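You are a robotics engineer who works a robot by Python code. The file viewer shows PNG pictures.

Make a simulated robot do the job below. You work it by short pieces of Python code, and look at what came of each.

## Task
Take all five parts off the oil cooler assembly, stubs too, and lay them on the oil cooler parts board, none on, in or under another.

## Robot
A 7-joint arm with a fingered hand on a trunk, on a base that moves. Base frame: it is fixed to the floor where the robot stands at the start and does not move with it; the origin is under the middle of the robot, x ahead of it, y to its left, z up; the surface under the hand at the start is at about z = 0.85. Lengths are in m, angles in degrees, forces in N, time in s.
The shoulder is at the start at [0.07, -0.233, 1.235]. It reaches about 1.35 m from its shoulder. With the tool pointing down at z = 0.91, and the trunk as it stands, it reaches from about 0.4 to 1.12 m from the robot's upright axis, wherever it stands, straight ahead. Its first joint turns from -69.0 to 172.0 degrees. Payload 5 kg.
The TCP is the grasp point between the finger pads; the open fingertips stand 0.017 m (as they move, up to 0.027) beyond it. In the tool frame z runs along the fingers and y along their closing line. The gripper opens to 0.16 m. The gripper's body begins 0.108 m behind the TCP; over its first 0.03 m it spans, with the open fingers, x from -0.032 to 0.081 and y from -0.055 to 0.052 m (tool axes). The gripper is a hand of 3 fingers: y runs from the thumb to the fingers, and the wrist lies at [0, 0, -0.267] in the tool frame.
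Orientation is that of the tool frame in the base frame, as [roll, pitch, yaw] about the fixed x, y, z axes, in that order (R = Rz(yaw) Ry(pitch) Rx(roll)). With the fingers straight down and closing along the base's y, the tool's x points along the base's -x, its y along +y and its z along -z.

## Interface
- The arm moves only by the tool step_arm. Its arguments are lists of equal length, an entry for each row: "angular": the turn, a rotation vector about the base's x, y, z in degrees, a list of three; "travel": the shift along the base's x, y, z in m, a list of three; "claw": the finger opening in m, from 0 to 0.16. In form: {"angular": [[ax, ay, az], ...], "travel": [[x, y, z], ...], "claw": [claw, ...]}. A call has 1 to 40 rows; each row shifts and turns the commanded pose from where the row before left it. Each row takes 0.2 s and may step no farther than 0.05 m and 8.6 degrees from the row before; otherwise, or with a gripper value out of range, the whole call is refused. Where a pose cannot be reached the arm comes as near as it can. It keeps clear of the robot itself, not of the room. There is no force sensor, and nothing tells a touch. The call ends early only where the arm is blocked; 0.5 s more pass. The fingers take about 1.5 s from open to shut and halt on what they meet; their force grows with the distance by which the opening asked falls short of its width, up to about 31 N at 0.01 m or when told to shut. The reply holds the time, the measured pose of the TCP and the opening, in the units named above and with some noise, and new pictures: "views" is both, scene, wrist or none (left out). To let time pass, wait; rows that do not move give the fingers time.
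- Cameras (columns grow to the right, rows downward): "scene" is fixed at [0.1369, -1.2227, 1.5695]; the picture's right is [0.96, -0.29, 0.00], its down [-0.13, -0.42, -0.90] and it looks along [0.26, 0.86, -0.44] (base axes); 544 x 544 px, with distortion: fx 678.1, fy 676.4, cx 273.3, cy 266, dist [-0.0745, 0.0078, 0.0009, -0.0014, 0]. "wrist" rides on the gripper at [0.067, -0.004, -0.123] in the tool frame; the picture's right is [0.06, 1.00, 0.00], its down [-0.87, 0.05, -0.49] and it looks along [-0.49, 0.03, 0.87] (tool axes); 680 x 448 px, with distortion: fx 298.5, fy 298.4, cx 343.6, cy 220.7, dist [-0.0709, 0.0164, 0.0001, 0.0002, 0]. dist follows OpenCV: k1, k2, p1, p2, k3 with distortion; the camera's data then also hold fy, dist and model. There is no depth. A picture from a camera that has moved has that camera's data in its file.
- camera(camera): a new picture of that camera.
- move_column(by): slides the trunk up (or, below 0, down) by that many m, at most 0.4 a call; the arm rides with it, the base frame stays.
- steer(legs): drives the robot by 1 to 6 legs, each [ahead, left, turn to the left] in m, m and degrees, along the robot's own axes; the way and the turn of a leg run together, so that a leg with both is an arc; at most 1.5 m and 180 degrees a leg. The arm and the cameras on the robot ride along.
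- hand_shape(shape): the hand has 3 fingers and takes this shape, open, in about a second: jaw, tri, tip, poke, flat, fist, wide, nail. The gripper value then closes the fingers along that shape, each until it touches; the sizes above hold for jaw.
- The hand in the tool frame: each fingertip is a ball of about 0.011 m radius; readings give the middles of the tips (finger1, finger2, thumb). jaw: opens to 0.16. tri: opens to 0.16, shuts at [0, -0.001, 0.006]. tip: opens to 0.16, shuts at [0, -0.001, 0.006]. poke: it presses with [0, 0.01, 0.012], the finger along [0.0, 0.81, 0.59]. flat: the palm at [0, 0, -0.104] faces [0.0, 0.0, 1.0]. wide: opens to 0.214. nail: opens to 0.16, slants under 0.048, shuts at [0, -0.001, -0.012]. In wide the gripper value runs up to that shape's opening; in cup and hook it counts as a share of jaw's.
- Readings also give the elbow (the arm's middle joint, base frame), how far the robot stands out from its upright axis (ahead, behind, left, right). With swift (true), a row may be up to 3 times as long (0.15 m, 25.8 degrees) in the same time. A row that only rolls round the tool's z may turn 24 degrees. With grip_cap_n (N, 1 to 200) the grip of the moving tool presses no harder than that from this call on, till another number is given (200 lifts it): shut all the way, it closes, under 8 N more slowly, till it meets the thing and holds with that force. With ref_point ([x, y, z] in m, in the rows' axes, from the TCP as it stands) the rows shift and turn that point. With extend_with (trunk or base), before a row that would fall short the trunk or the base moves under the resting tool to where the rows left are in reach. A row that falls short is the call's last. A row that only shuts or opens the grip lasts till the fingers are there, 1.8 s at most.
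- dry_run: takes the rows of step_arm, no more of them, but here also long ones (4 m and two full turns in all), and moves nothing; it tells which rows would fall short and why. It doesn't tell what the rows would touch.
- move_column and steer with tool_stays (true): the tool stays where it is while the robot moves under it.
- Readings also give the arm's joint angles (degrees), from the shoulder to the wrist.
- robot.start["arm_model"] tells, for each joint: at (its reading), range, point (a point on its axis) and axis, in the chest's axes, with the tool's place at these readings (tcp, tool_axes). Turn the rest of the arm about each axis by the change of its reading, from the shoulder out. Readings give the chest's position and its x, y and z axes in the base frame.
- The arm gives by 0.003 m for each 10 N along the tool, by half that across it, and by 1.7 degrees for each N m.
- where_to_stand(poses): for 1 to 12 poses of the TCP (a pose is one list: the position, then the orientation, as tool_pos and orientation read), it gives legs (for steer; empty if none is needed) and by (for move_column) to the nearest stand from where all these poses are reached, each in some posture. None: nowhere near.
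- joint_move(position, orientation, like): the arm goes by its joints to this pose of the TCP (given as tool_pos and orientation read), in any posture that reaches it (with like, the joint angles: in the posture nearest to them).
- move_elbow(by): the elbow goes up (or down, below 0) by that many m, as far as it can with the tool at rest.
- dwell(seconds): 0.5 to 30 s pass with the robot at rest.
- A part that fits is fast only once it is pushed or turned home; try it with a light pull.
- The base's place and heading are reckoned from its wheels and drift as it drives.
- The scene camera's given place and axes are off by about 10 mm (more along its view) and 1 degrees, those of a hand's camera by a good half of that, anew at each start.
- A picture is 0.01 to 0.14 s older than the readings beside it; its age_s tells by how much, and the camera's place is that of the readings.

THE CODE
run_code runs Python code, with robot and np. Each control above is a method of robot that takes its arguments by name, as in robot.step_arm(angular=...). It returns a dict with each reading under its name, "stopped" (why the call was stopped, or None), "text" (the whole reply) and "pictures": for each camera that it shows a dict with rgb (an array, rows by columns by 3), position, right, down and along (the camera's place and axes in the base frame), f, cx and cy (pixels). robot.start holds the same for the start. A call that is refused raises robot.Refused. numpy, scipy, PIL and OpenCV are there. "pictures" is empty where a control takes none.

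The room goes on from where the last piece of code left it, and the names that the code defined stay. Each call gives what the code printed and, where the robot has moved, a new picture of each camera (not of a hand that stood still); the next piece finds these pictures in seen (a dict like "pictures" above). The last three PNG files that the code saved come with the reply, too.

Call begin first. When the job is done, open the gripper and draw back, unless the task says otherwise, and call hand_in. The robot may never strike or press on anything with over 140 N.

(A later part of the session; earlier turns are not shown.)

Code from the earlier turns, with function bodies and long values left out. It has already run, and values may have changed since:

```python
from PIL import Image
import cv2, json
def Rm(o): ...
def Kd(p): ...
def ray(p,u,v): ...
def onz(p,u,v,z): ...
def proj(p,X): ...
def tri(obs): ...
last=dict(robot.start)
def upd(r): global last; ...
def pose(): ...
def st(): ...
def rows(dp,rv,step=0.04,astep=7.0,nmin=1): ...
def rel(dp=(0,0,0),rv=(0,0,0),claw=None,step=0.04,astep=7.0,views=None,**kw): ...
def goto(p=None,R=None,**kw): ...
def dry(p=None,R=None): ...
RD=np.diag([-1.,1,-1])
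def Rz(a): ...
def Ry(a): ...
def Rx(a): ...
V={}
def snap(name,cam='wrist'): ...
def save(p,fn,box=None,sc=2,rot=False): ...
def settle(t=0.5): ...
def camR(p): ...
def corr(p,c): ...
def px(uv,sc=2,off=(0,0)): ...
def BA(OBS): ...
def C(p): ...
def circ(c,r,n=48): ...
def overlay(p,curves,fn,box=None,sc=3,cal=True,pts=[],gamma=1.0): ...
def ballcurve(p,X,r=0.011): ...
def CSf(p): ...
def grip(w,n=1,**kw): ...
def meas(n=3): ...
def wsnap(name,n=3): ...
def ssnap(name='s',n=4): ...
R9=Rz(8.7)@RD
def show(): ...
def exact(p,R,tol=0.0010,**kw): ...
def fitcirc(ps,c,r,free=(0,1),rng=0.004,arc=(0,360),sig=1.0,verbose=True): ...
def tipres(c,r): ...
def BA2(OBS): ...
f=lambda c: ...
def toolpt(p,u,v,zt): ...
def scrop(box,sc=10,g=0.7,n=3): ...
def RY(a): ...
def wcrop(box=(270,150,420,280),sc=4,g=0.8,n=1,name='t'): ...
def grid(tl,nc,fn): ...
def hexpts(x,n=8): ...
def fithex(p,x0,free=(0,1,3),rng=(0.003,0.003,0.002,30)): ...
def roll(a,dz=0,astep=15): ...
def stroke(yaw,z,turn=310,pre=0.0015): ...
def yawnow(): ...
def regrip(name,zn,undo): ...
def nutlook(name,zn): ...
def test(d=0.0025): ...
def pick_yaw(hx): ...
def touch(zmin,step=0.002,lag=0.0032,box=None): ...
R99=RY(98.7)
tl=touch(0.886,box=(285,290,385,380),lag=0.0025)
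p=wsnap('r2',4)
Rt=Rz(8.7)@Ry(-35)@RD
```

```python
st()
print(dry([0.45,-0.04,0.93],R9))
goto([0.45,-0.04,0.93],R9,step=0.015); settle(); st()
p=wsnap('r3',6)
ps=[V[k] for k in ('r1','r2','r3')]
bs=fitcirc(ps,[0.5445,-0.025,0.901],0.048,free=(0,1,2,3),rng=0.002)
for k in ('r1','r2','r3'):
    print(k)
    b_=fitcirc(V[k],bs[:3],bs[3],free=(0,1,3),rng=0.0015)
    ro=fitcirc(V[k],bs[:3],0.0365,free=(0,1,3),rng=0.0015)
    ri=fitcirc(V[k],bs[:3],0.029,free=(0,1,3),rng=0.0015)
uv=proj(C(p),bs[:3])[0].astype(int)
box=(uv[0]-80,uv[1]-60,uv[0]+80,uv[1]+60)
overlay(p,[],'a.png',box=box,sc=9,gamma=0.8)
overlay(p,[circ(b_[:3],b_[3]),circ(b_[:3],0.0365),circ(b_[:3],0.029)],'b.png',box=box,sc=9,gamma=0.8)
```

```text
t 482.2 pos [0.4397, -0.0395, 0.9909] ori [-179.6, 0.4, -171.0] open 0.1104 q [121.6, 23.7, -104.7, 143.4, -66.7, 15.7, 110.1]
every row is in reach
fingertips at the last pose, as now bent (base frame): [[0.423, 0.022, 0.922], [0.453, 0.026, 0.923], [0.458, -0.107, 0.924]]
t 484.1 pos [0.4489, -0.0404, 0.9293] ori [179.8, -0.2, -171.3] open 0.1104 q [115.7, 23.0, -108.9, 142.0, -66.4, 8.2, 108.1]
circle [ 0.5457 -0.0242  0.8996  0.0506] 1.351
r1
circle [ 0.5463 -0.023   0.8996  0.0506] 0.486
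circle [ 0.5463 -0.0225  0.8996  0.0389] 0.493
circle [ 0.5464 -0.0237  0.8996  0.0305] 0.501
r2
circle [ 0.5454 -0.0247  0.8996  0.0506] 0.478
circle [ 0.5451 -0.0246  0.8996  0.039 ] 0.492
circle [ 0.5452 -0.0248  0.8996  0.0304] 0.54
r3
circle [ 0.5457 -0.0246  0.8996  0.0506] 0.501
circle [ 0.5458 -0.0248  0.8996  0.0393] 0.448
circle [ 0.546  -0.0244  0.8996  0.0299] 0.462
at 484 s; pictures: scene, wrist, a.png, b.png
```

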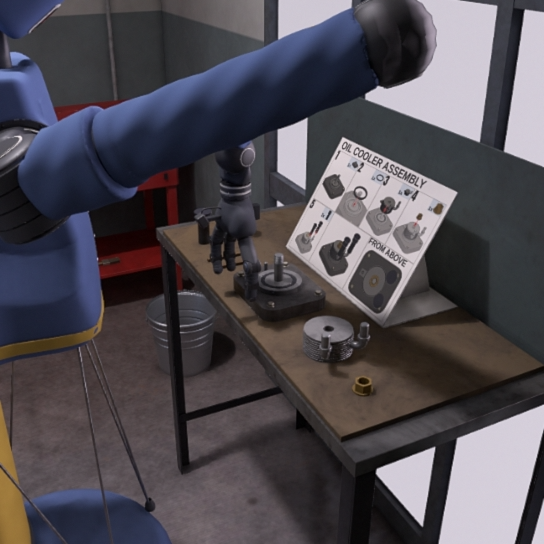

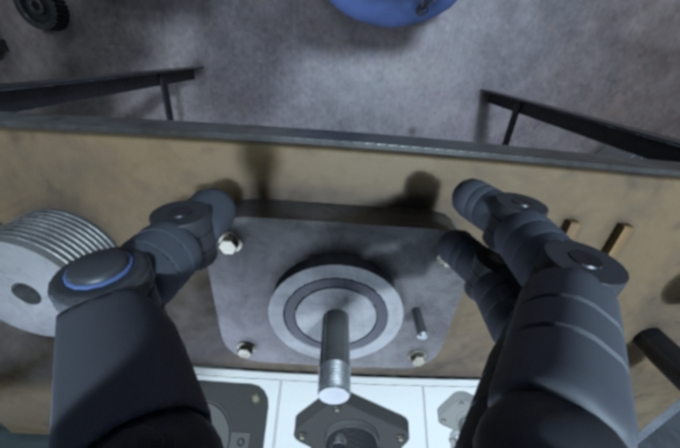

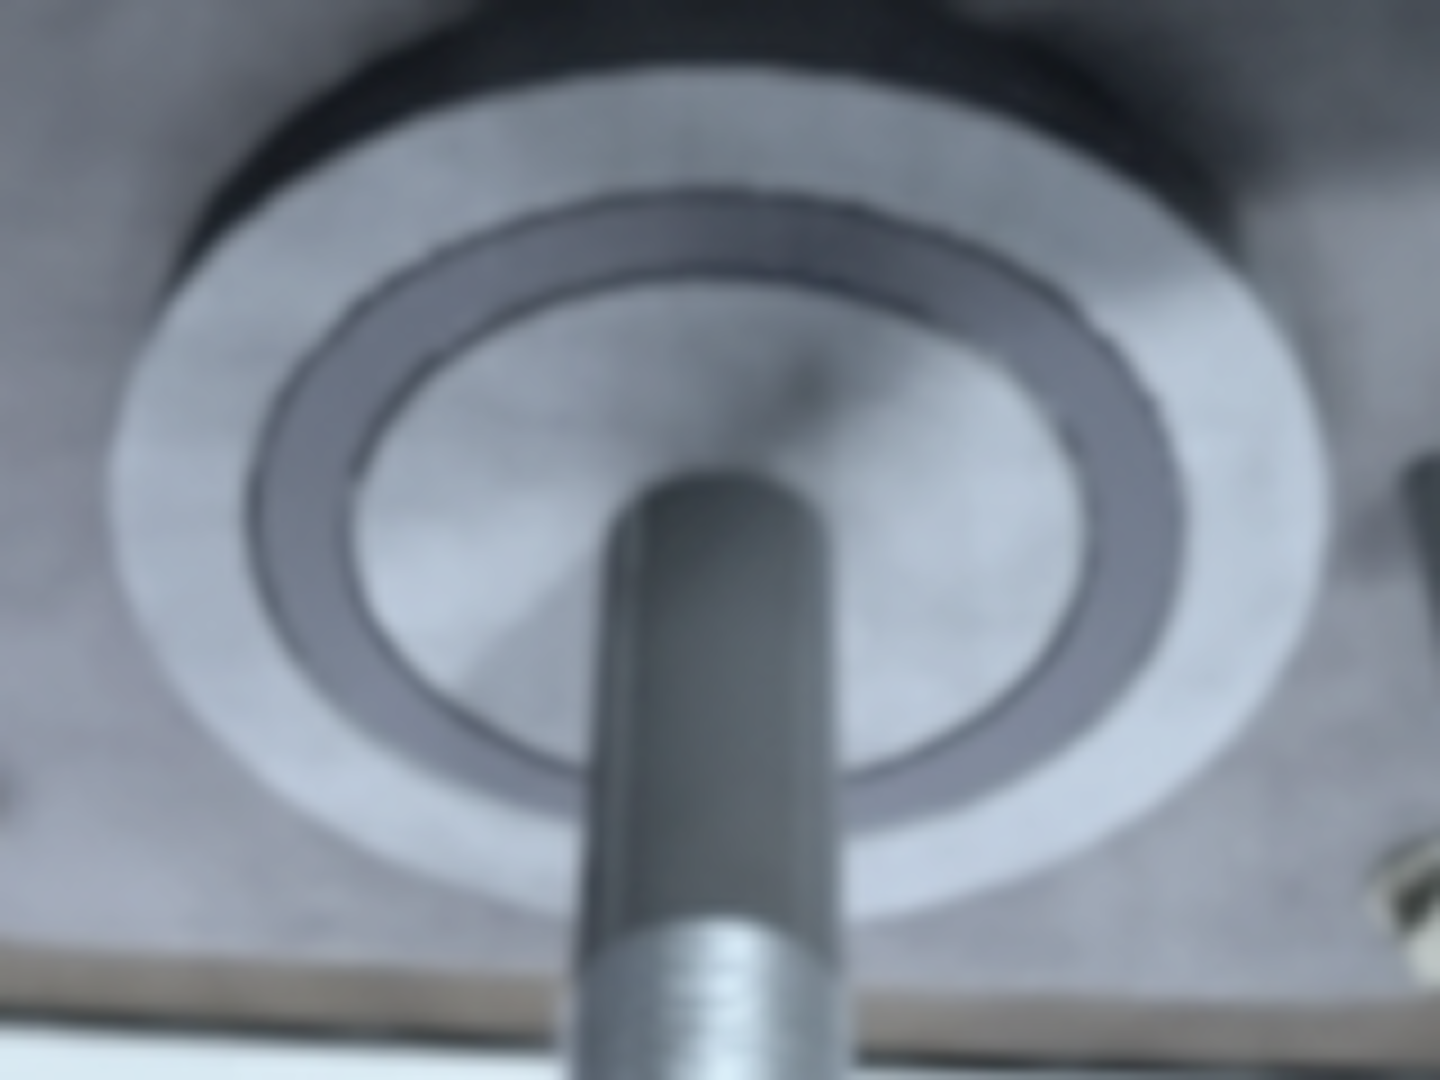

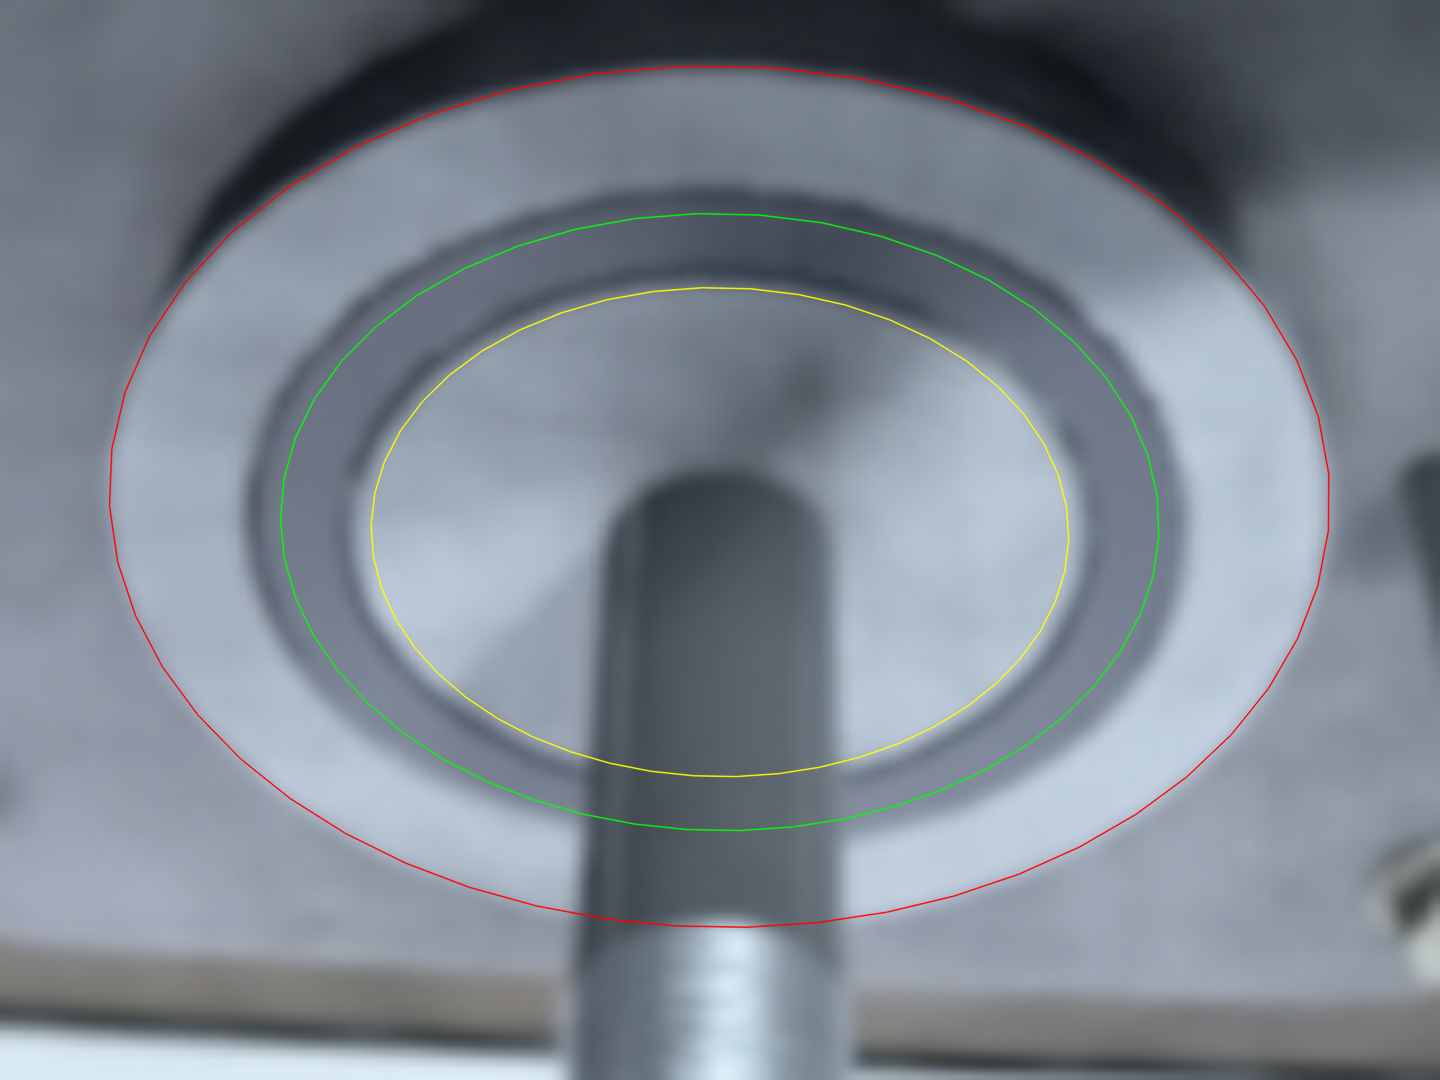

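```python
rel([0.02,0,0.14],step=0.02)
goto([0.52,-0.25,1.15],RY(65),step=0.03); st()
print(dry([0.42,-0.62,1.22],RY(65)))
```

```text
t 488.4 pos [0.5194, -0.2466, 1.1475] ori [179.9, -0.2, -115.1] open 0.1104 q [146.8, 47.2, -120.6, 134.3, -74.7, 35.4, 16.8]
would fall short: row 5, 6, 7, 8, 9, 10 (row 5: joint 1, 5 at its end (1 is at the shoulder); short by 0.034 m and 0.0 degrees; another posture of the arm reaches the last pose; with extend_with the robot looks for a place from which the rows are in reach)
fingertips at the last pose, as now bent (base frame): [[0.353, -0.609, 1.214], [0.367, -0.582, 1.215], [0.48, -0.652, 1.216]]
at 488 s; pictures: scene, wrist
```

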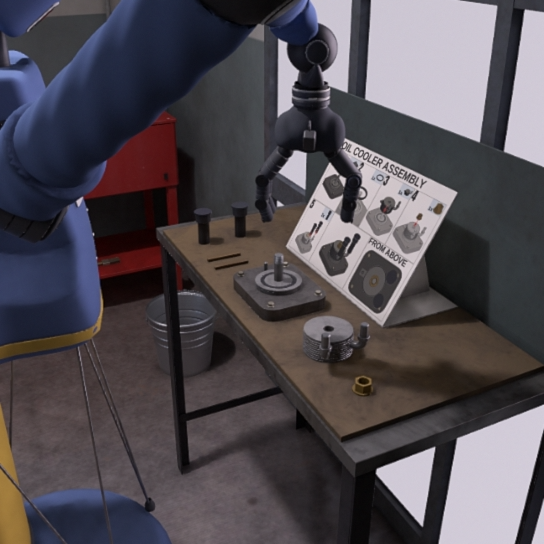

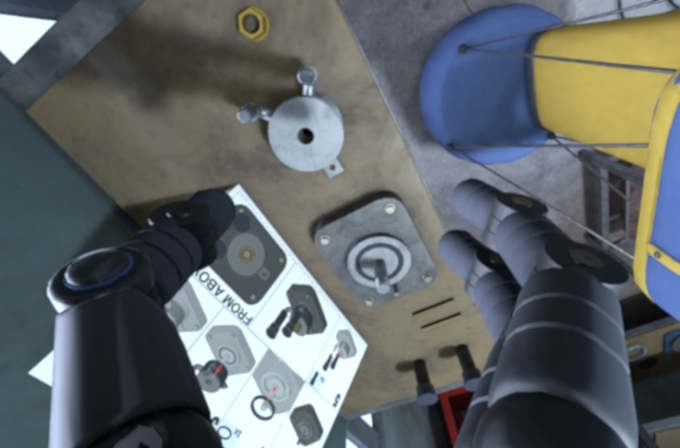

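```python
Rv=Rz(60)@Ry(0)@RD
tp_=[0.56,-0.50,1.04]
print(dry(tp_,Rv))
goto(tp_,Rv,step=0.025); settle(); st()
def prof(w,shape):
    if last['shape']!=shape: upd(robot.hand_shape(shape=shape)); settle(1.0)
    grip(w); settle(0.7); q=ssnap('prof',n=8); tp,tR=pose(); print(shape,w,last['opening'],last['fingertips'])
    c=proj(q,tp)[0].astype(int); box=(c[0]-60,c[1]-28,c[0]+60,c[1]+27)
    im=cv2.resize((255*(q['rgb'][box[1]:box[3],box[0]:box[2]]/255.)**0.6).astype(np.uint8),None,fx=11,fy=11,interpolation=cv2.INTER_CUBIC)
    for f in last['fingertips']:
        uv=(proj(q,tp+tR@np.array(f))[0]-np.array(box[:2])+0.5)*11-0.5
        cv2.drawMarker(im,tuple(int(a) for a in uv),(255,0,0),cv2.MARKER_CROSS,12,1)
    return im
tl=[prof(0.075,'jaw'),prof(0.075,'nail')]
grid(tl,1,'a.png')
tl=[prof(0.055,'nail'),prof(0.04,'nail')]
grid(tl,1,'b.png')
```

```text
every row is in reach
fingertips at the last pose, as now bent (base frame): [[0.494, -0.484, 1.033], [0.51, -0.458, 1.034], [0.617, -0.537, 1.035]]
t 491.9 pos [0.5576, -0.5036, 1.0411] ori [-179.7, 0.0, -119.8] open 0.1104 q [153.3, 67.5, -144.9, 123.7, -83.9, 19.4, -13.7]
jaw 0.075 0.0743 [[0.0144, 0.0472, 0.0065], [-0.0152, 0.0476, 0.0065], [0.0005, -0.0492, 0.0051]]
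nail 0.075 0.0741 [[0.015, 0.0485, 0.0056], [-0.0149, 0.0475, 0.0052], [0.0008, -0.0502, 0.0055]]
nail 0.055 0.0551 [[0.0143, 0.0386, -0.0074], [-0.0155, 0.0383, -0.0073], [-0.0009, -0.0397, -0.0081]]
nail 0.04 0.0405 [[0.0145, 0.0316, -0.0119], [-0.0152, 0.0314, -0.0119], [0.0003, -0.0318, -0.0127]]
at 503 s; pictures: scene, wrist, a.png, b.png
```

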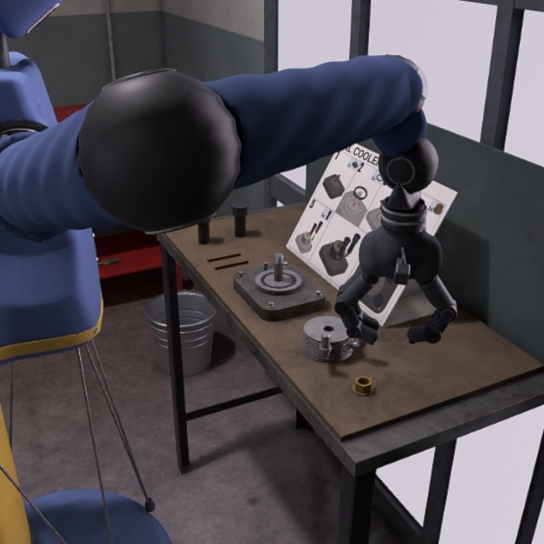

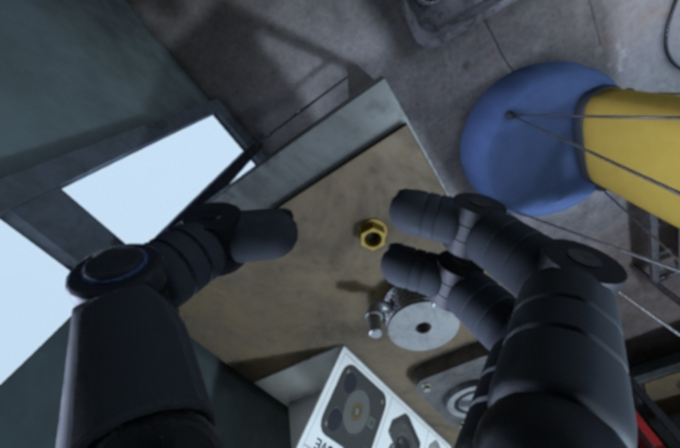

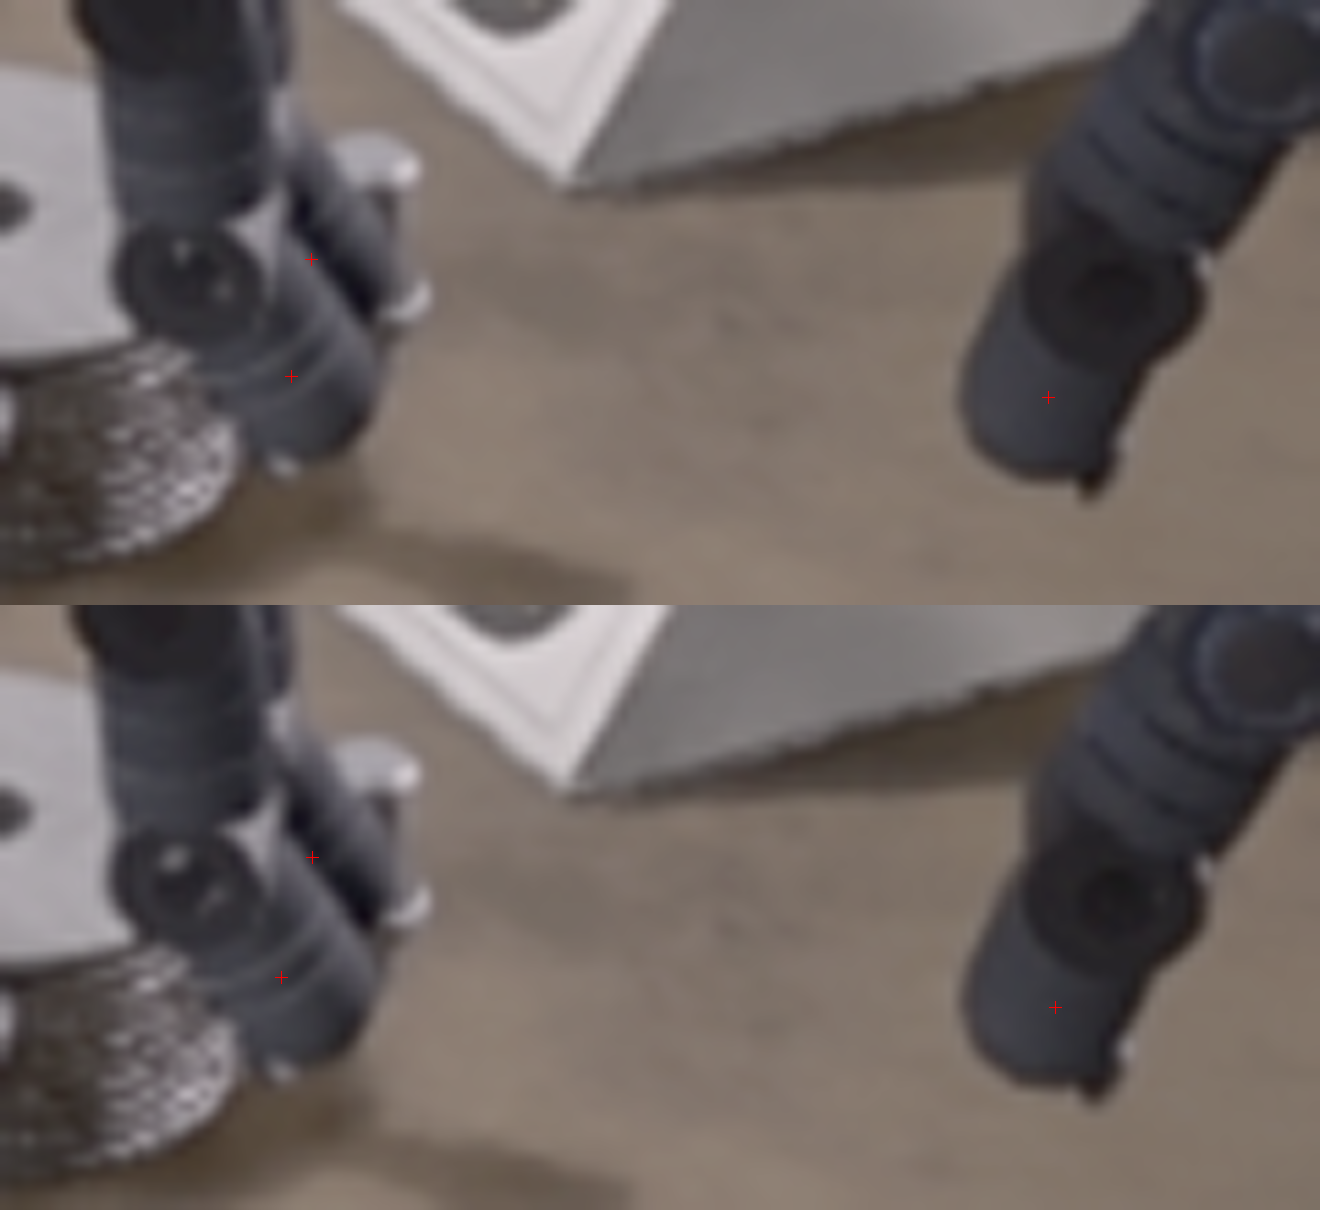

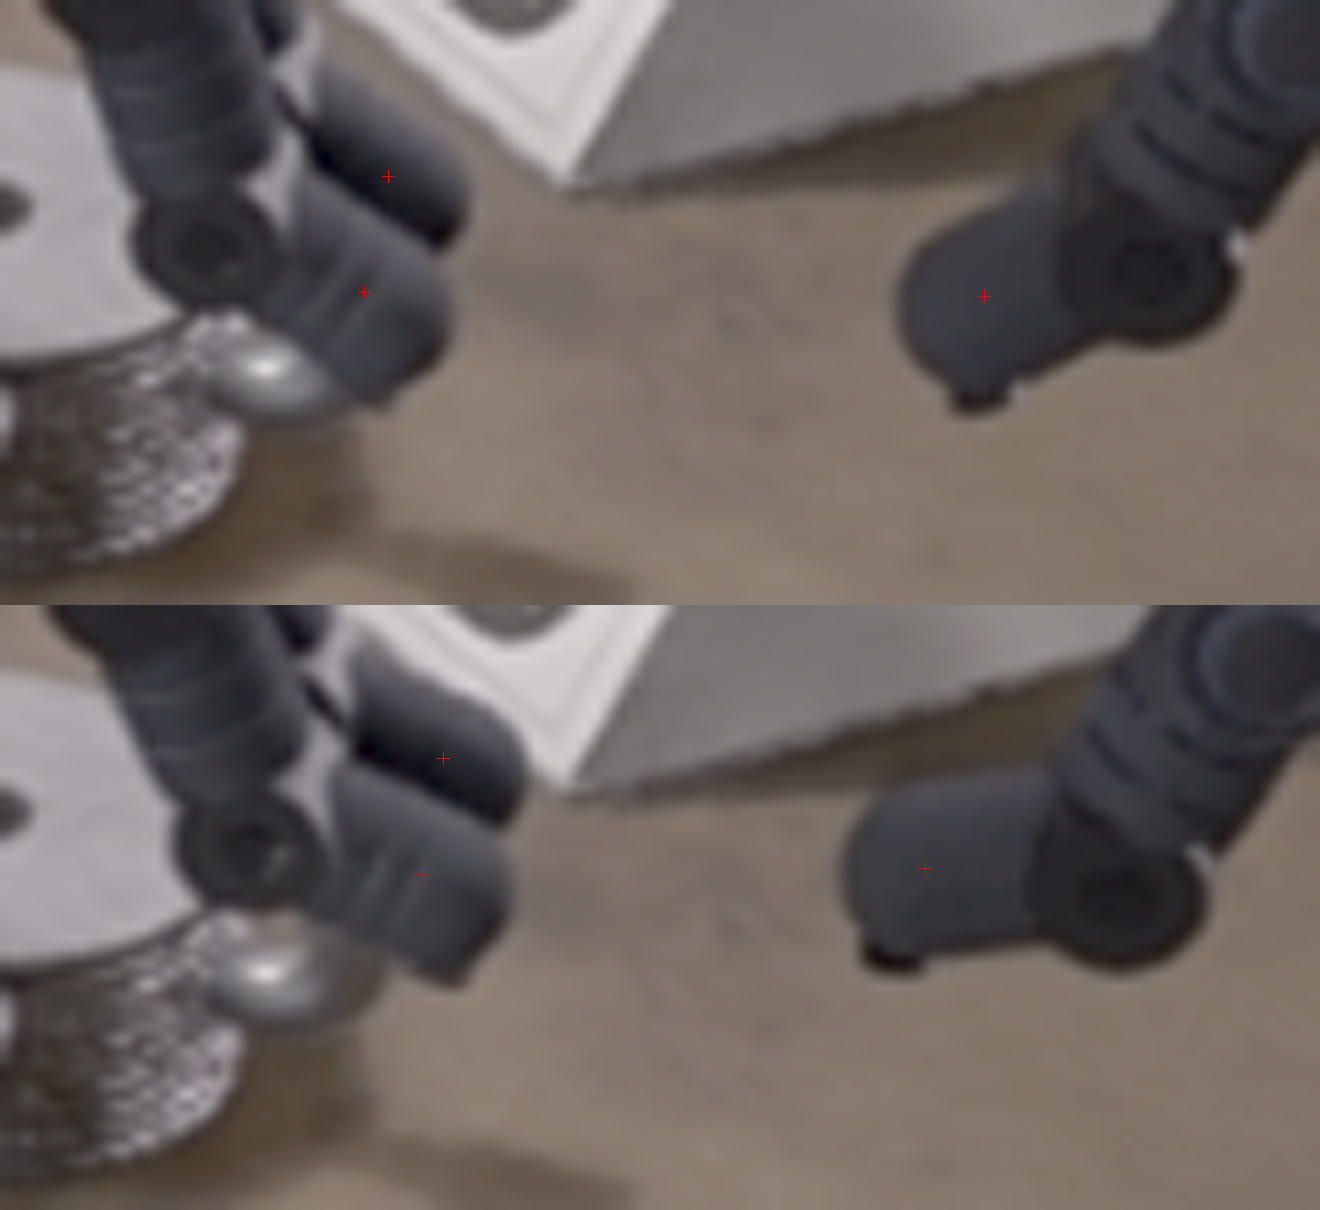

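```python
upd(robot.hand_shape(shape='jaw')); settle(1.0); grip(0.11)
goto([0.55,-0.2,1.08],RY(98.7),step=0.025); goto([0.545,-0.025,1.03],RY(98.7),step=0.025); st()
for th in (45,60):
    Rt=Rz(98.7)@Ry(-th)@RD
    print(th,Rt[:,2],dry([0.545,-0.025,1.0],Rt))
    print(dry([0.545,-0.02,0.945],Rt))
```

```text
t 511.7 pos [0.5487, -0.0277, 1.0299] ori [-179.9, 0.1, -81.6] open 0.1092 q [132.4, 21.9, -118.3, 129.7, -57.1, 23.3, 6.3]
45 [-0.107   0.699  -0.7071] every row is in reach
fingertips at the last pose, as now bent (base frame): [[0.48, -0.038, 0.982], [0.477, -0.017, 1.004], [0.609, -0.009, 0.995]]
every row is in reach
fingertips at the last pose, as now bent (base frame): [[0.48, -0.033, 0.928], [0.477, -0.012, 0.949], [0.609, -0.004, 0.941]]
60 [-0.131   0.8561 -0.5   ] every row is in reach
fingertips at the last pose, as now bent (base frame): [[0.479, -0.034, 0.982], [0.477, -0.019, 1.008], [0.609, -0.008, 0.997]]
every row is in reach
fingertips at the last pose, as now bent (base frame): [[0.479, -0.029, 0.927], [0.477, -0.014, 0.953], [0.609, -0.003, 0.942]]
at 512 s; pictures: scene, wrist
```

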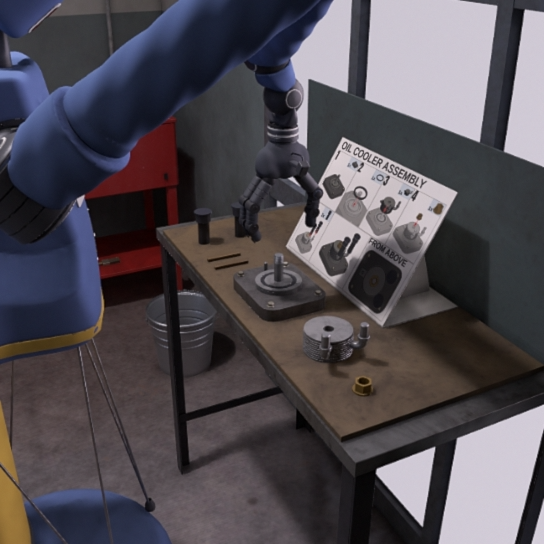

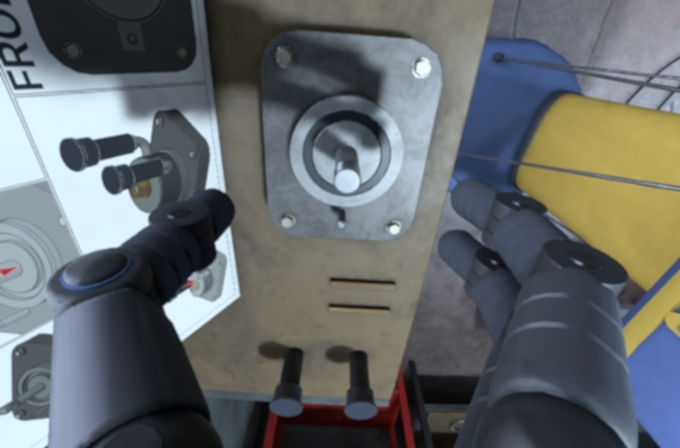

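```python
Rt=Rz(98.7)@Ry(-60)@RD
goto([0.543,-0.01,1.03],Rt,astep=5); settle(); st(); print(last['elbow'])
goto([0.543,-0.01,0.975],Rt,step=0.01); settle(); st()
goto([0.543,-0.005,0.945],Rt,step=0.006); settle(); st()
p=wsnap('r4',8)
uv=proj(C(p),bs[:3])[0].astype(int); print(uv,C(p)['position'])
box=(uv[0]-135,uv[1]-60,uv[0]+135,min(448,uv[1]+75))
overlay(p,[],'a.png',box=box,sc=6,gamma=0.8)
```

```text
t 515.1 pos [0.5409, -0.0073, 1.0273] ori [-178.7, 60.1, -80.1] open 0.1092 q [108.1, 57.3, -116.5, 132.5, -18.2, 21.8, -14.6]
[0.3915, -0.6879, 1.3255]
t 517.3 pos [0.5422, -0.011, 0.9766] ori [-179.7, 60.4, -81.0] open 0.1092 q [104.3, 56.7, -119.1, 130.9, -16.5, 20.6, -19.3]
t 519.3 pos [0.5417, -0.0033, 0.9434] ori [179.7, 59.9, -81.4] open 0.1092 q [101.9, 55.0, -120.5, 129.9, -15.3, 18.8, -21.3]
[348 121] [ 0.5692 -0.1489  0.9432]
at 519 s; pictures: scene, wrist, a.png
```

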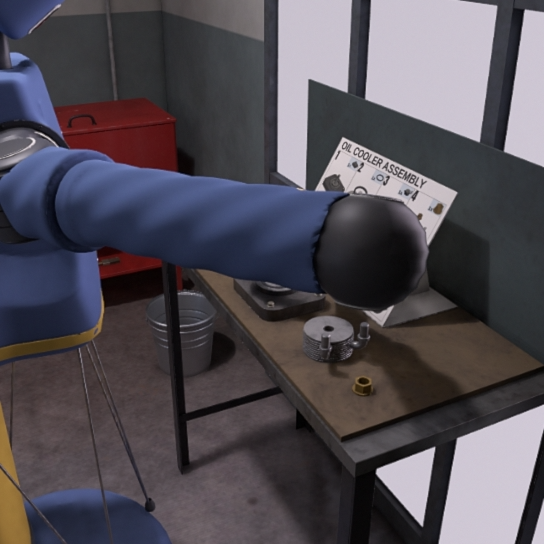

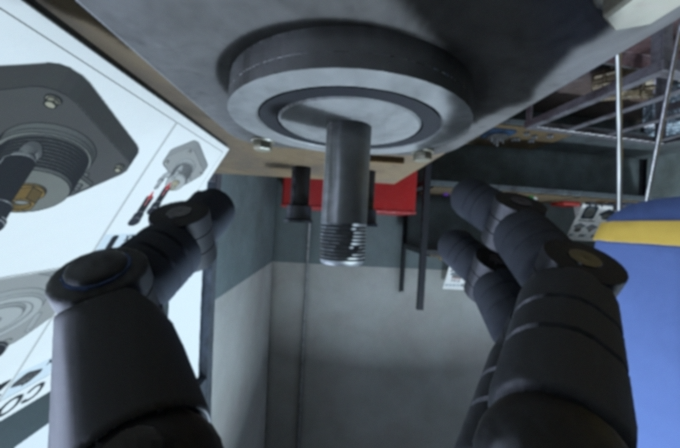

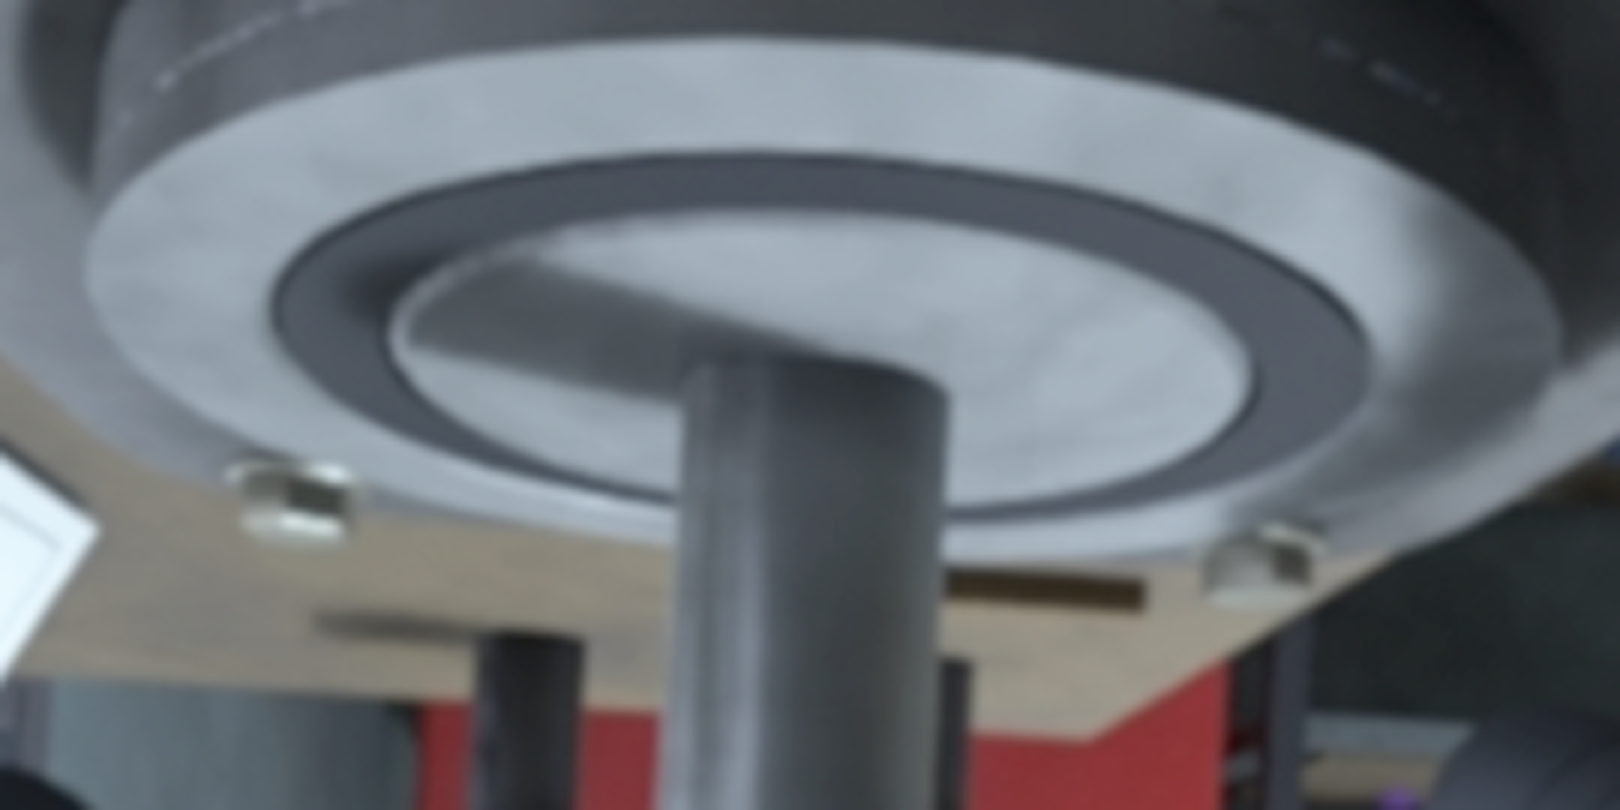

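```python
p=V['r4']
b4=fitcirc(p,bs[:3],0.0506,free=(0,1,2),rng=0.003,sig=0.8)
for nm,r in (('outer',0.039),('inner',0.0304)):
    for arc in ((215,345),(30,80),(115,170)):
        c=fitcirc(p,b4[:3],r,free=(2,),rng=0.002,arc=arc,sig=0.8,verbose=False); print(nm,arc,round((c[2]-b4[2])*1000,2))
    for arc in ((-10,25),(170,205)):
        c=fitcirc(p,b4[:3],r,free=(3,),rng=0.002,arc=arc,sig=0.8,verbose=False); print(nm,arc,'r',round(c[3]*1000,2))
overlay(p,[circ(b4[:3],b4[3],96),circ(b4[:3],0.039,96),circ(b4[:3],0.0304,96)],'a.png',box=box,sc=6,gamma=0.8)
overlay(p,[],'b.png',box=(245,75,335,155),sc=14,gamma=0.7)
overlay(p,[],'c.png',box=(365,80,455,160),sc=14,gamma=0.7)
```

```text
circle [ 0.5448 -0.0218  0.9012  0.0506] 0.435
outer (215, 345) -0.27
outer (30, 80) -0.78
outer (115, 170) -0.98
outer (-10, 25) r 38.81
outer (170, 205) r 37.21
inner (215, 345) -0.98
inner (30, 80) 1.98
inner (115, 170) -0.4
inner (-10, 25) r 30.76
inner (170, 205) r 29.62
at 519 s; pictures: a.png, b.png, c.png
```

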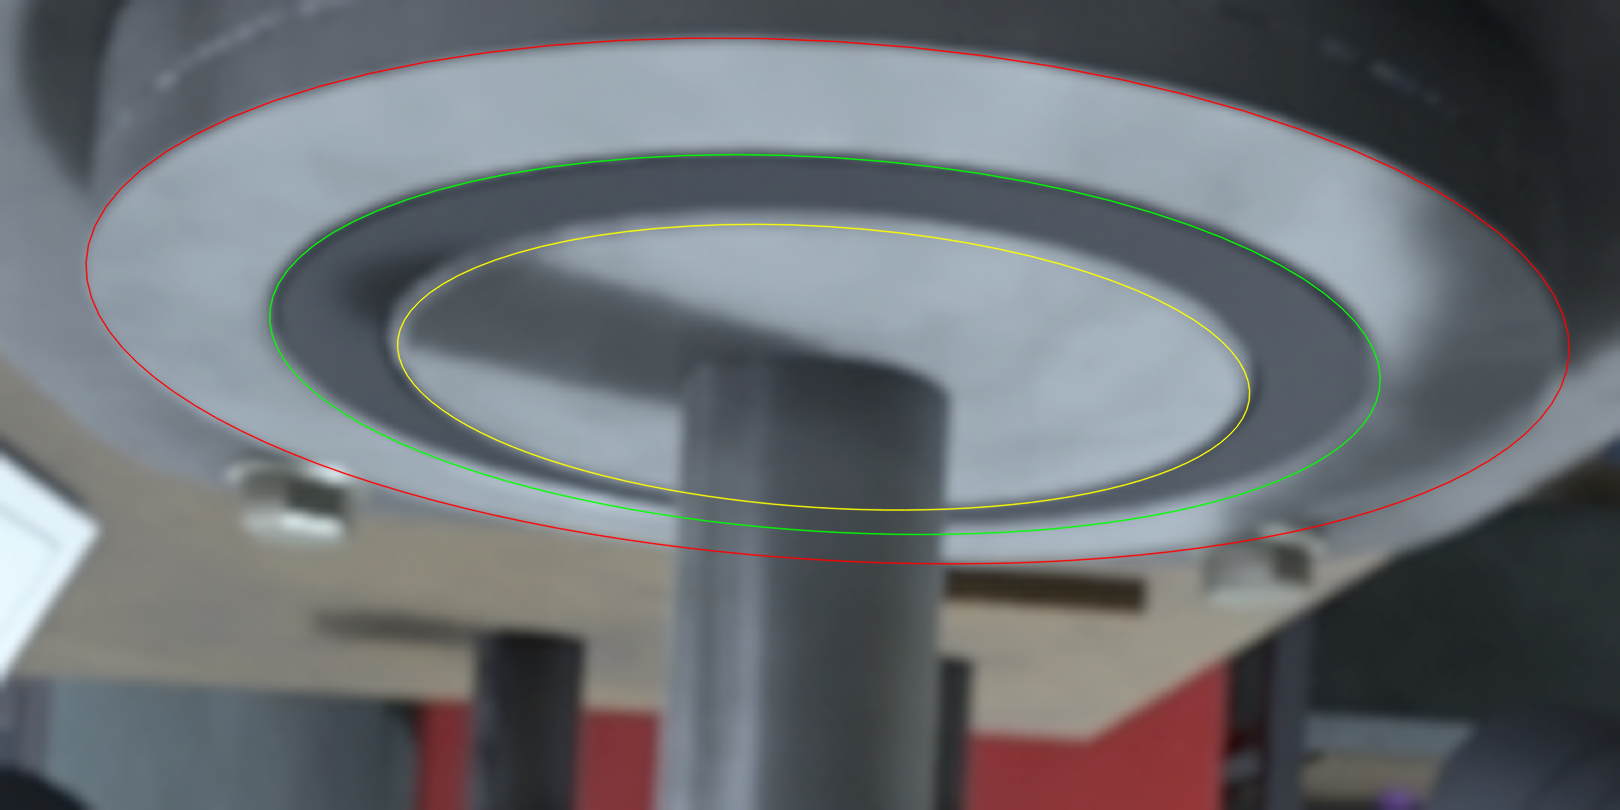

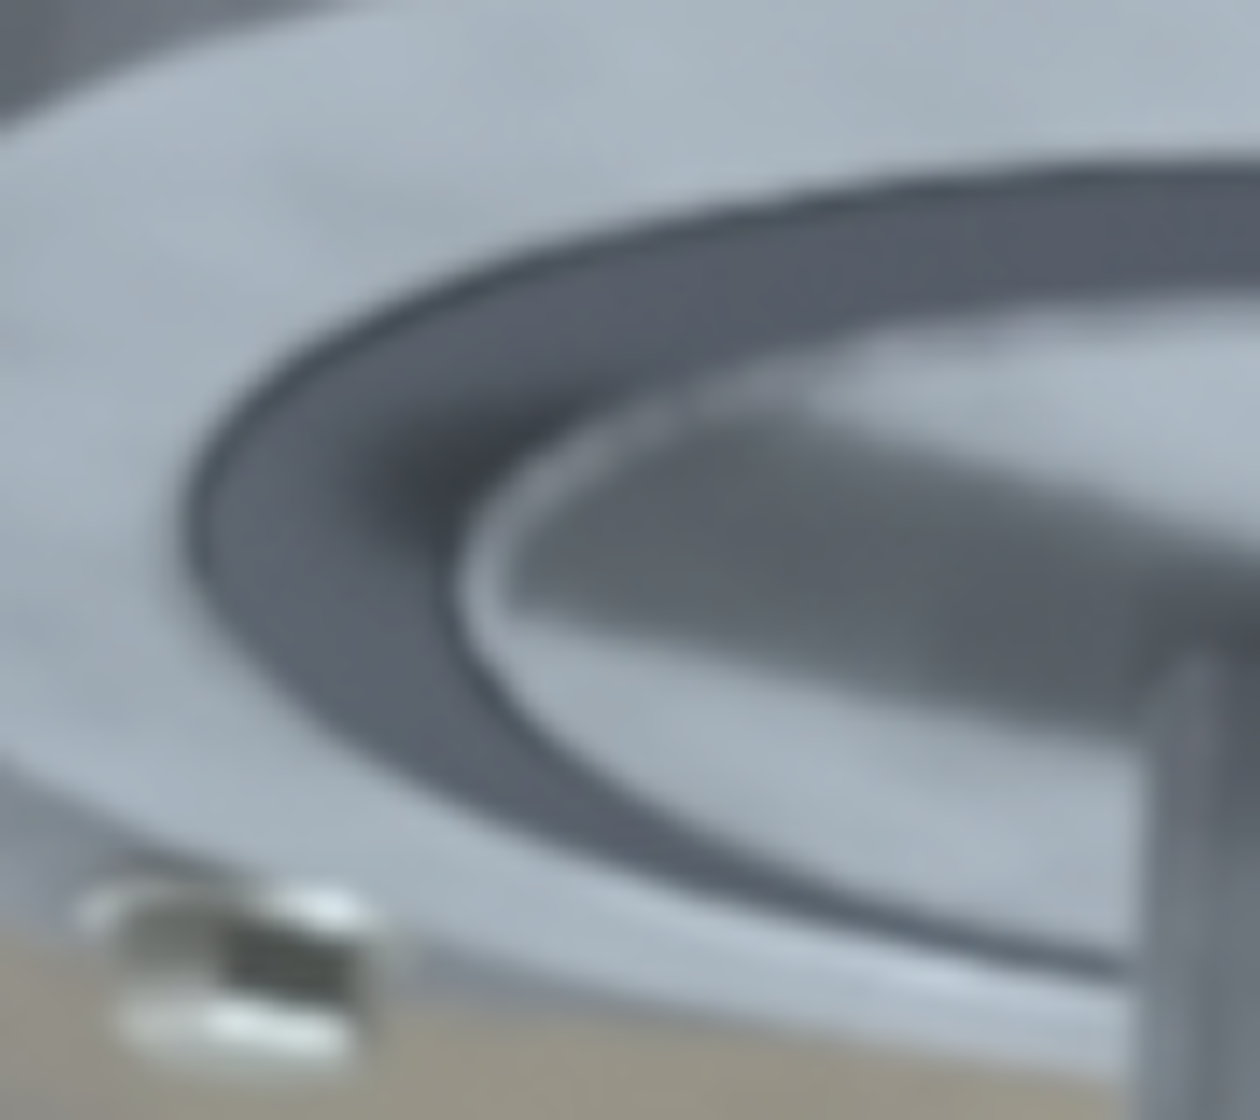

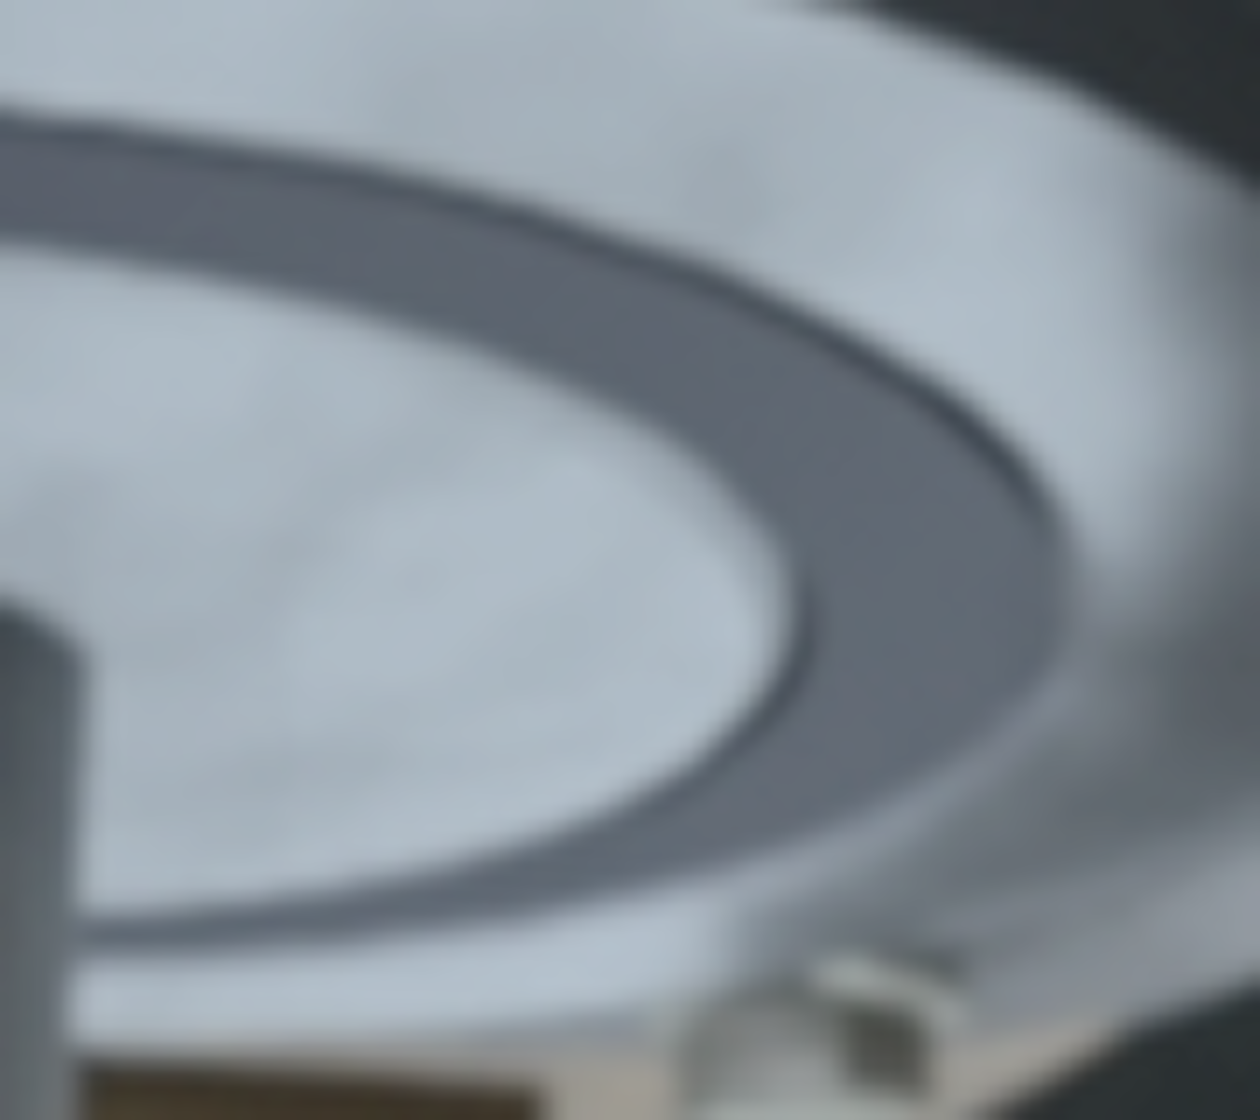

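```python
goto([0.543,-0.01,1.03],Rt,step=0.012)
R71=RY(71)
goto([0.545,-0.025,1.03],RY(98.7),astep=5)
goto([0.545,-0.025,1.0],R71,astep=5); grip(0.058)
exact([0.5455,-0.024,0.93],R71,step=0.008,tol=0.0008)
p=wsnap('r5',4)
b5=fitcirc(p,[0.5455,-0.024,0.900],0.0506,free=(0,1),rng=0.002); i5=fitcirc(p,[0.5455,-0.024,0.900],0.0304,free=(0,1),rng=0.002)
tp,tR=p['tool']; print(tR.T@(b5[:3]-tp),last['fingertips'])
overlay(p,[circ(b5[:3],b5[3])],'a.png',box=(200,90,490,290),sc=5,gamma=0.8)
Image.fromarray(scrop((235,235,330,310),sc=12,n=4)).save('c.png')
```

```text
t 535.4 pos [0.5453, -0.0243, 0.9307] ori [179.8, 0.0, -108.9] open 0.0578 q [122.9, 19.5, -121.0, 130.1, -56.4, 12.2, 34.6]
circle [ 0.5458 -0.0232  0.9     0.0506] 0.402
circle [ 0.5458 -0.0234  0.9     0.0304] 0.493
[-0.0012 -0.0002  0.0307] [[0.0149, 0.0389, 0.0062], [-0.0145, 0.0385, 0.0052], [-0.0005, -0.042, 0.0054]]
at 535 s; pictures: scene, wrist, a.png, c.png
```

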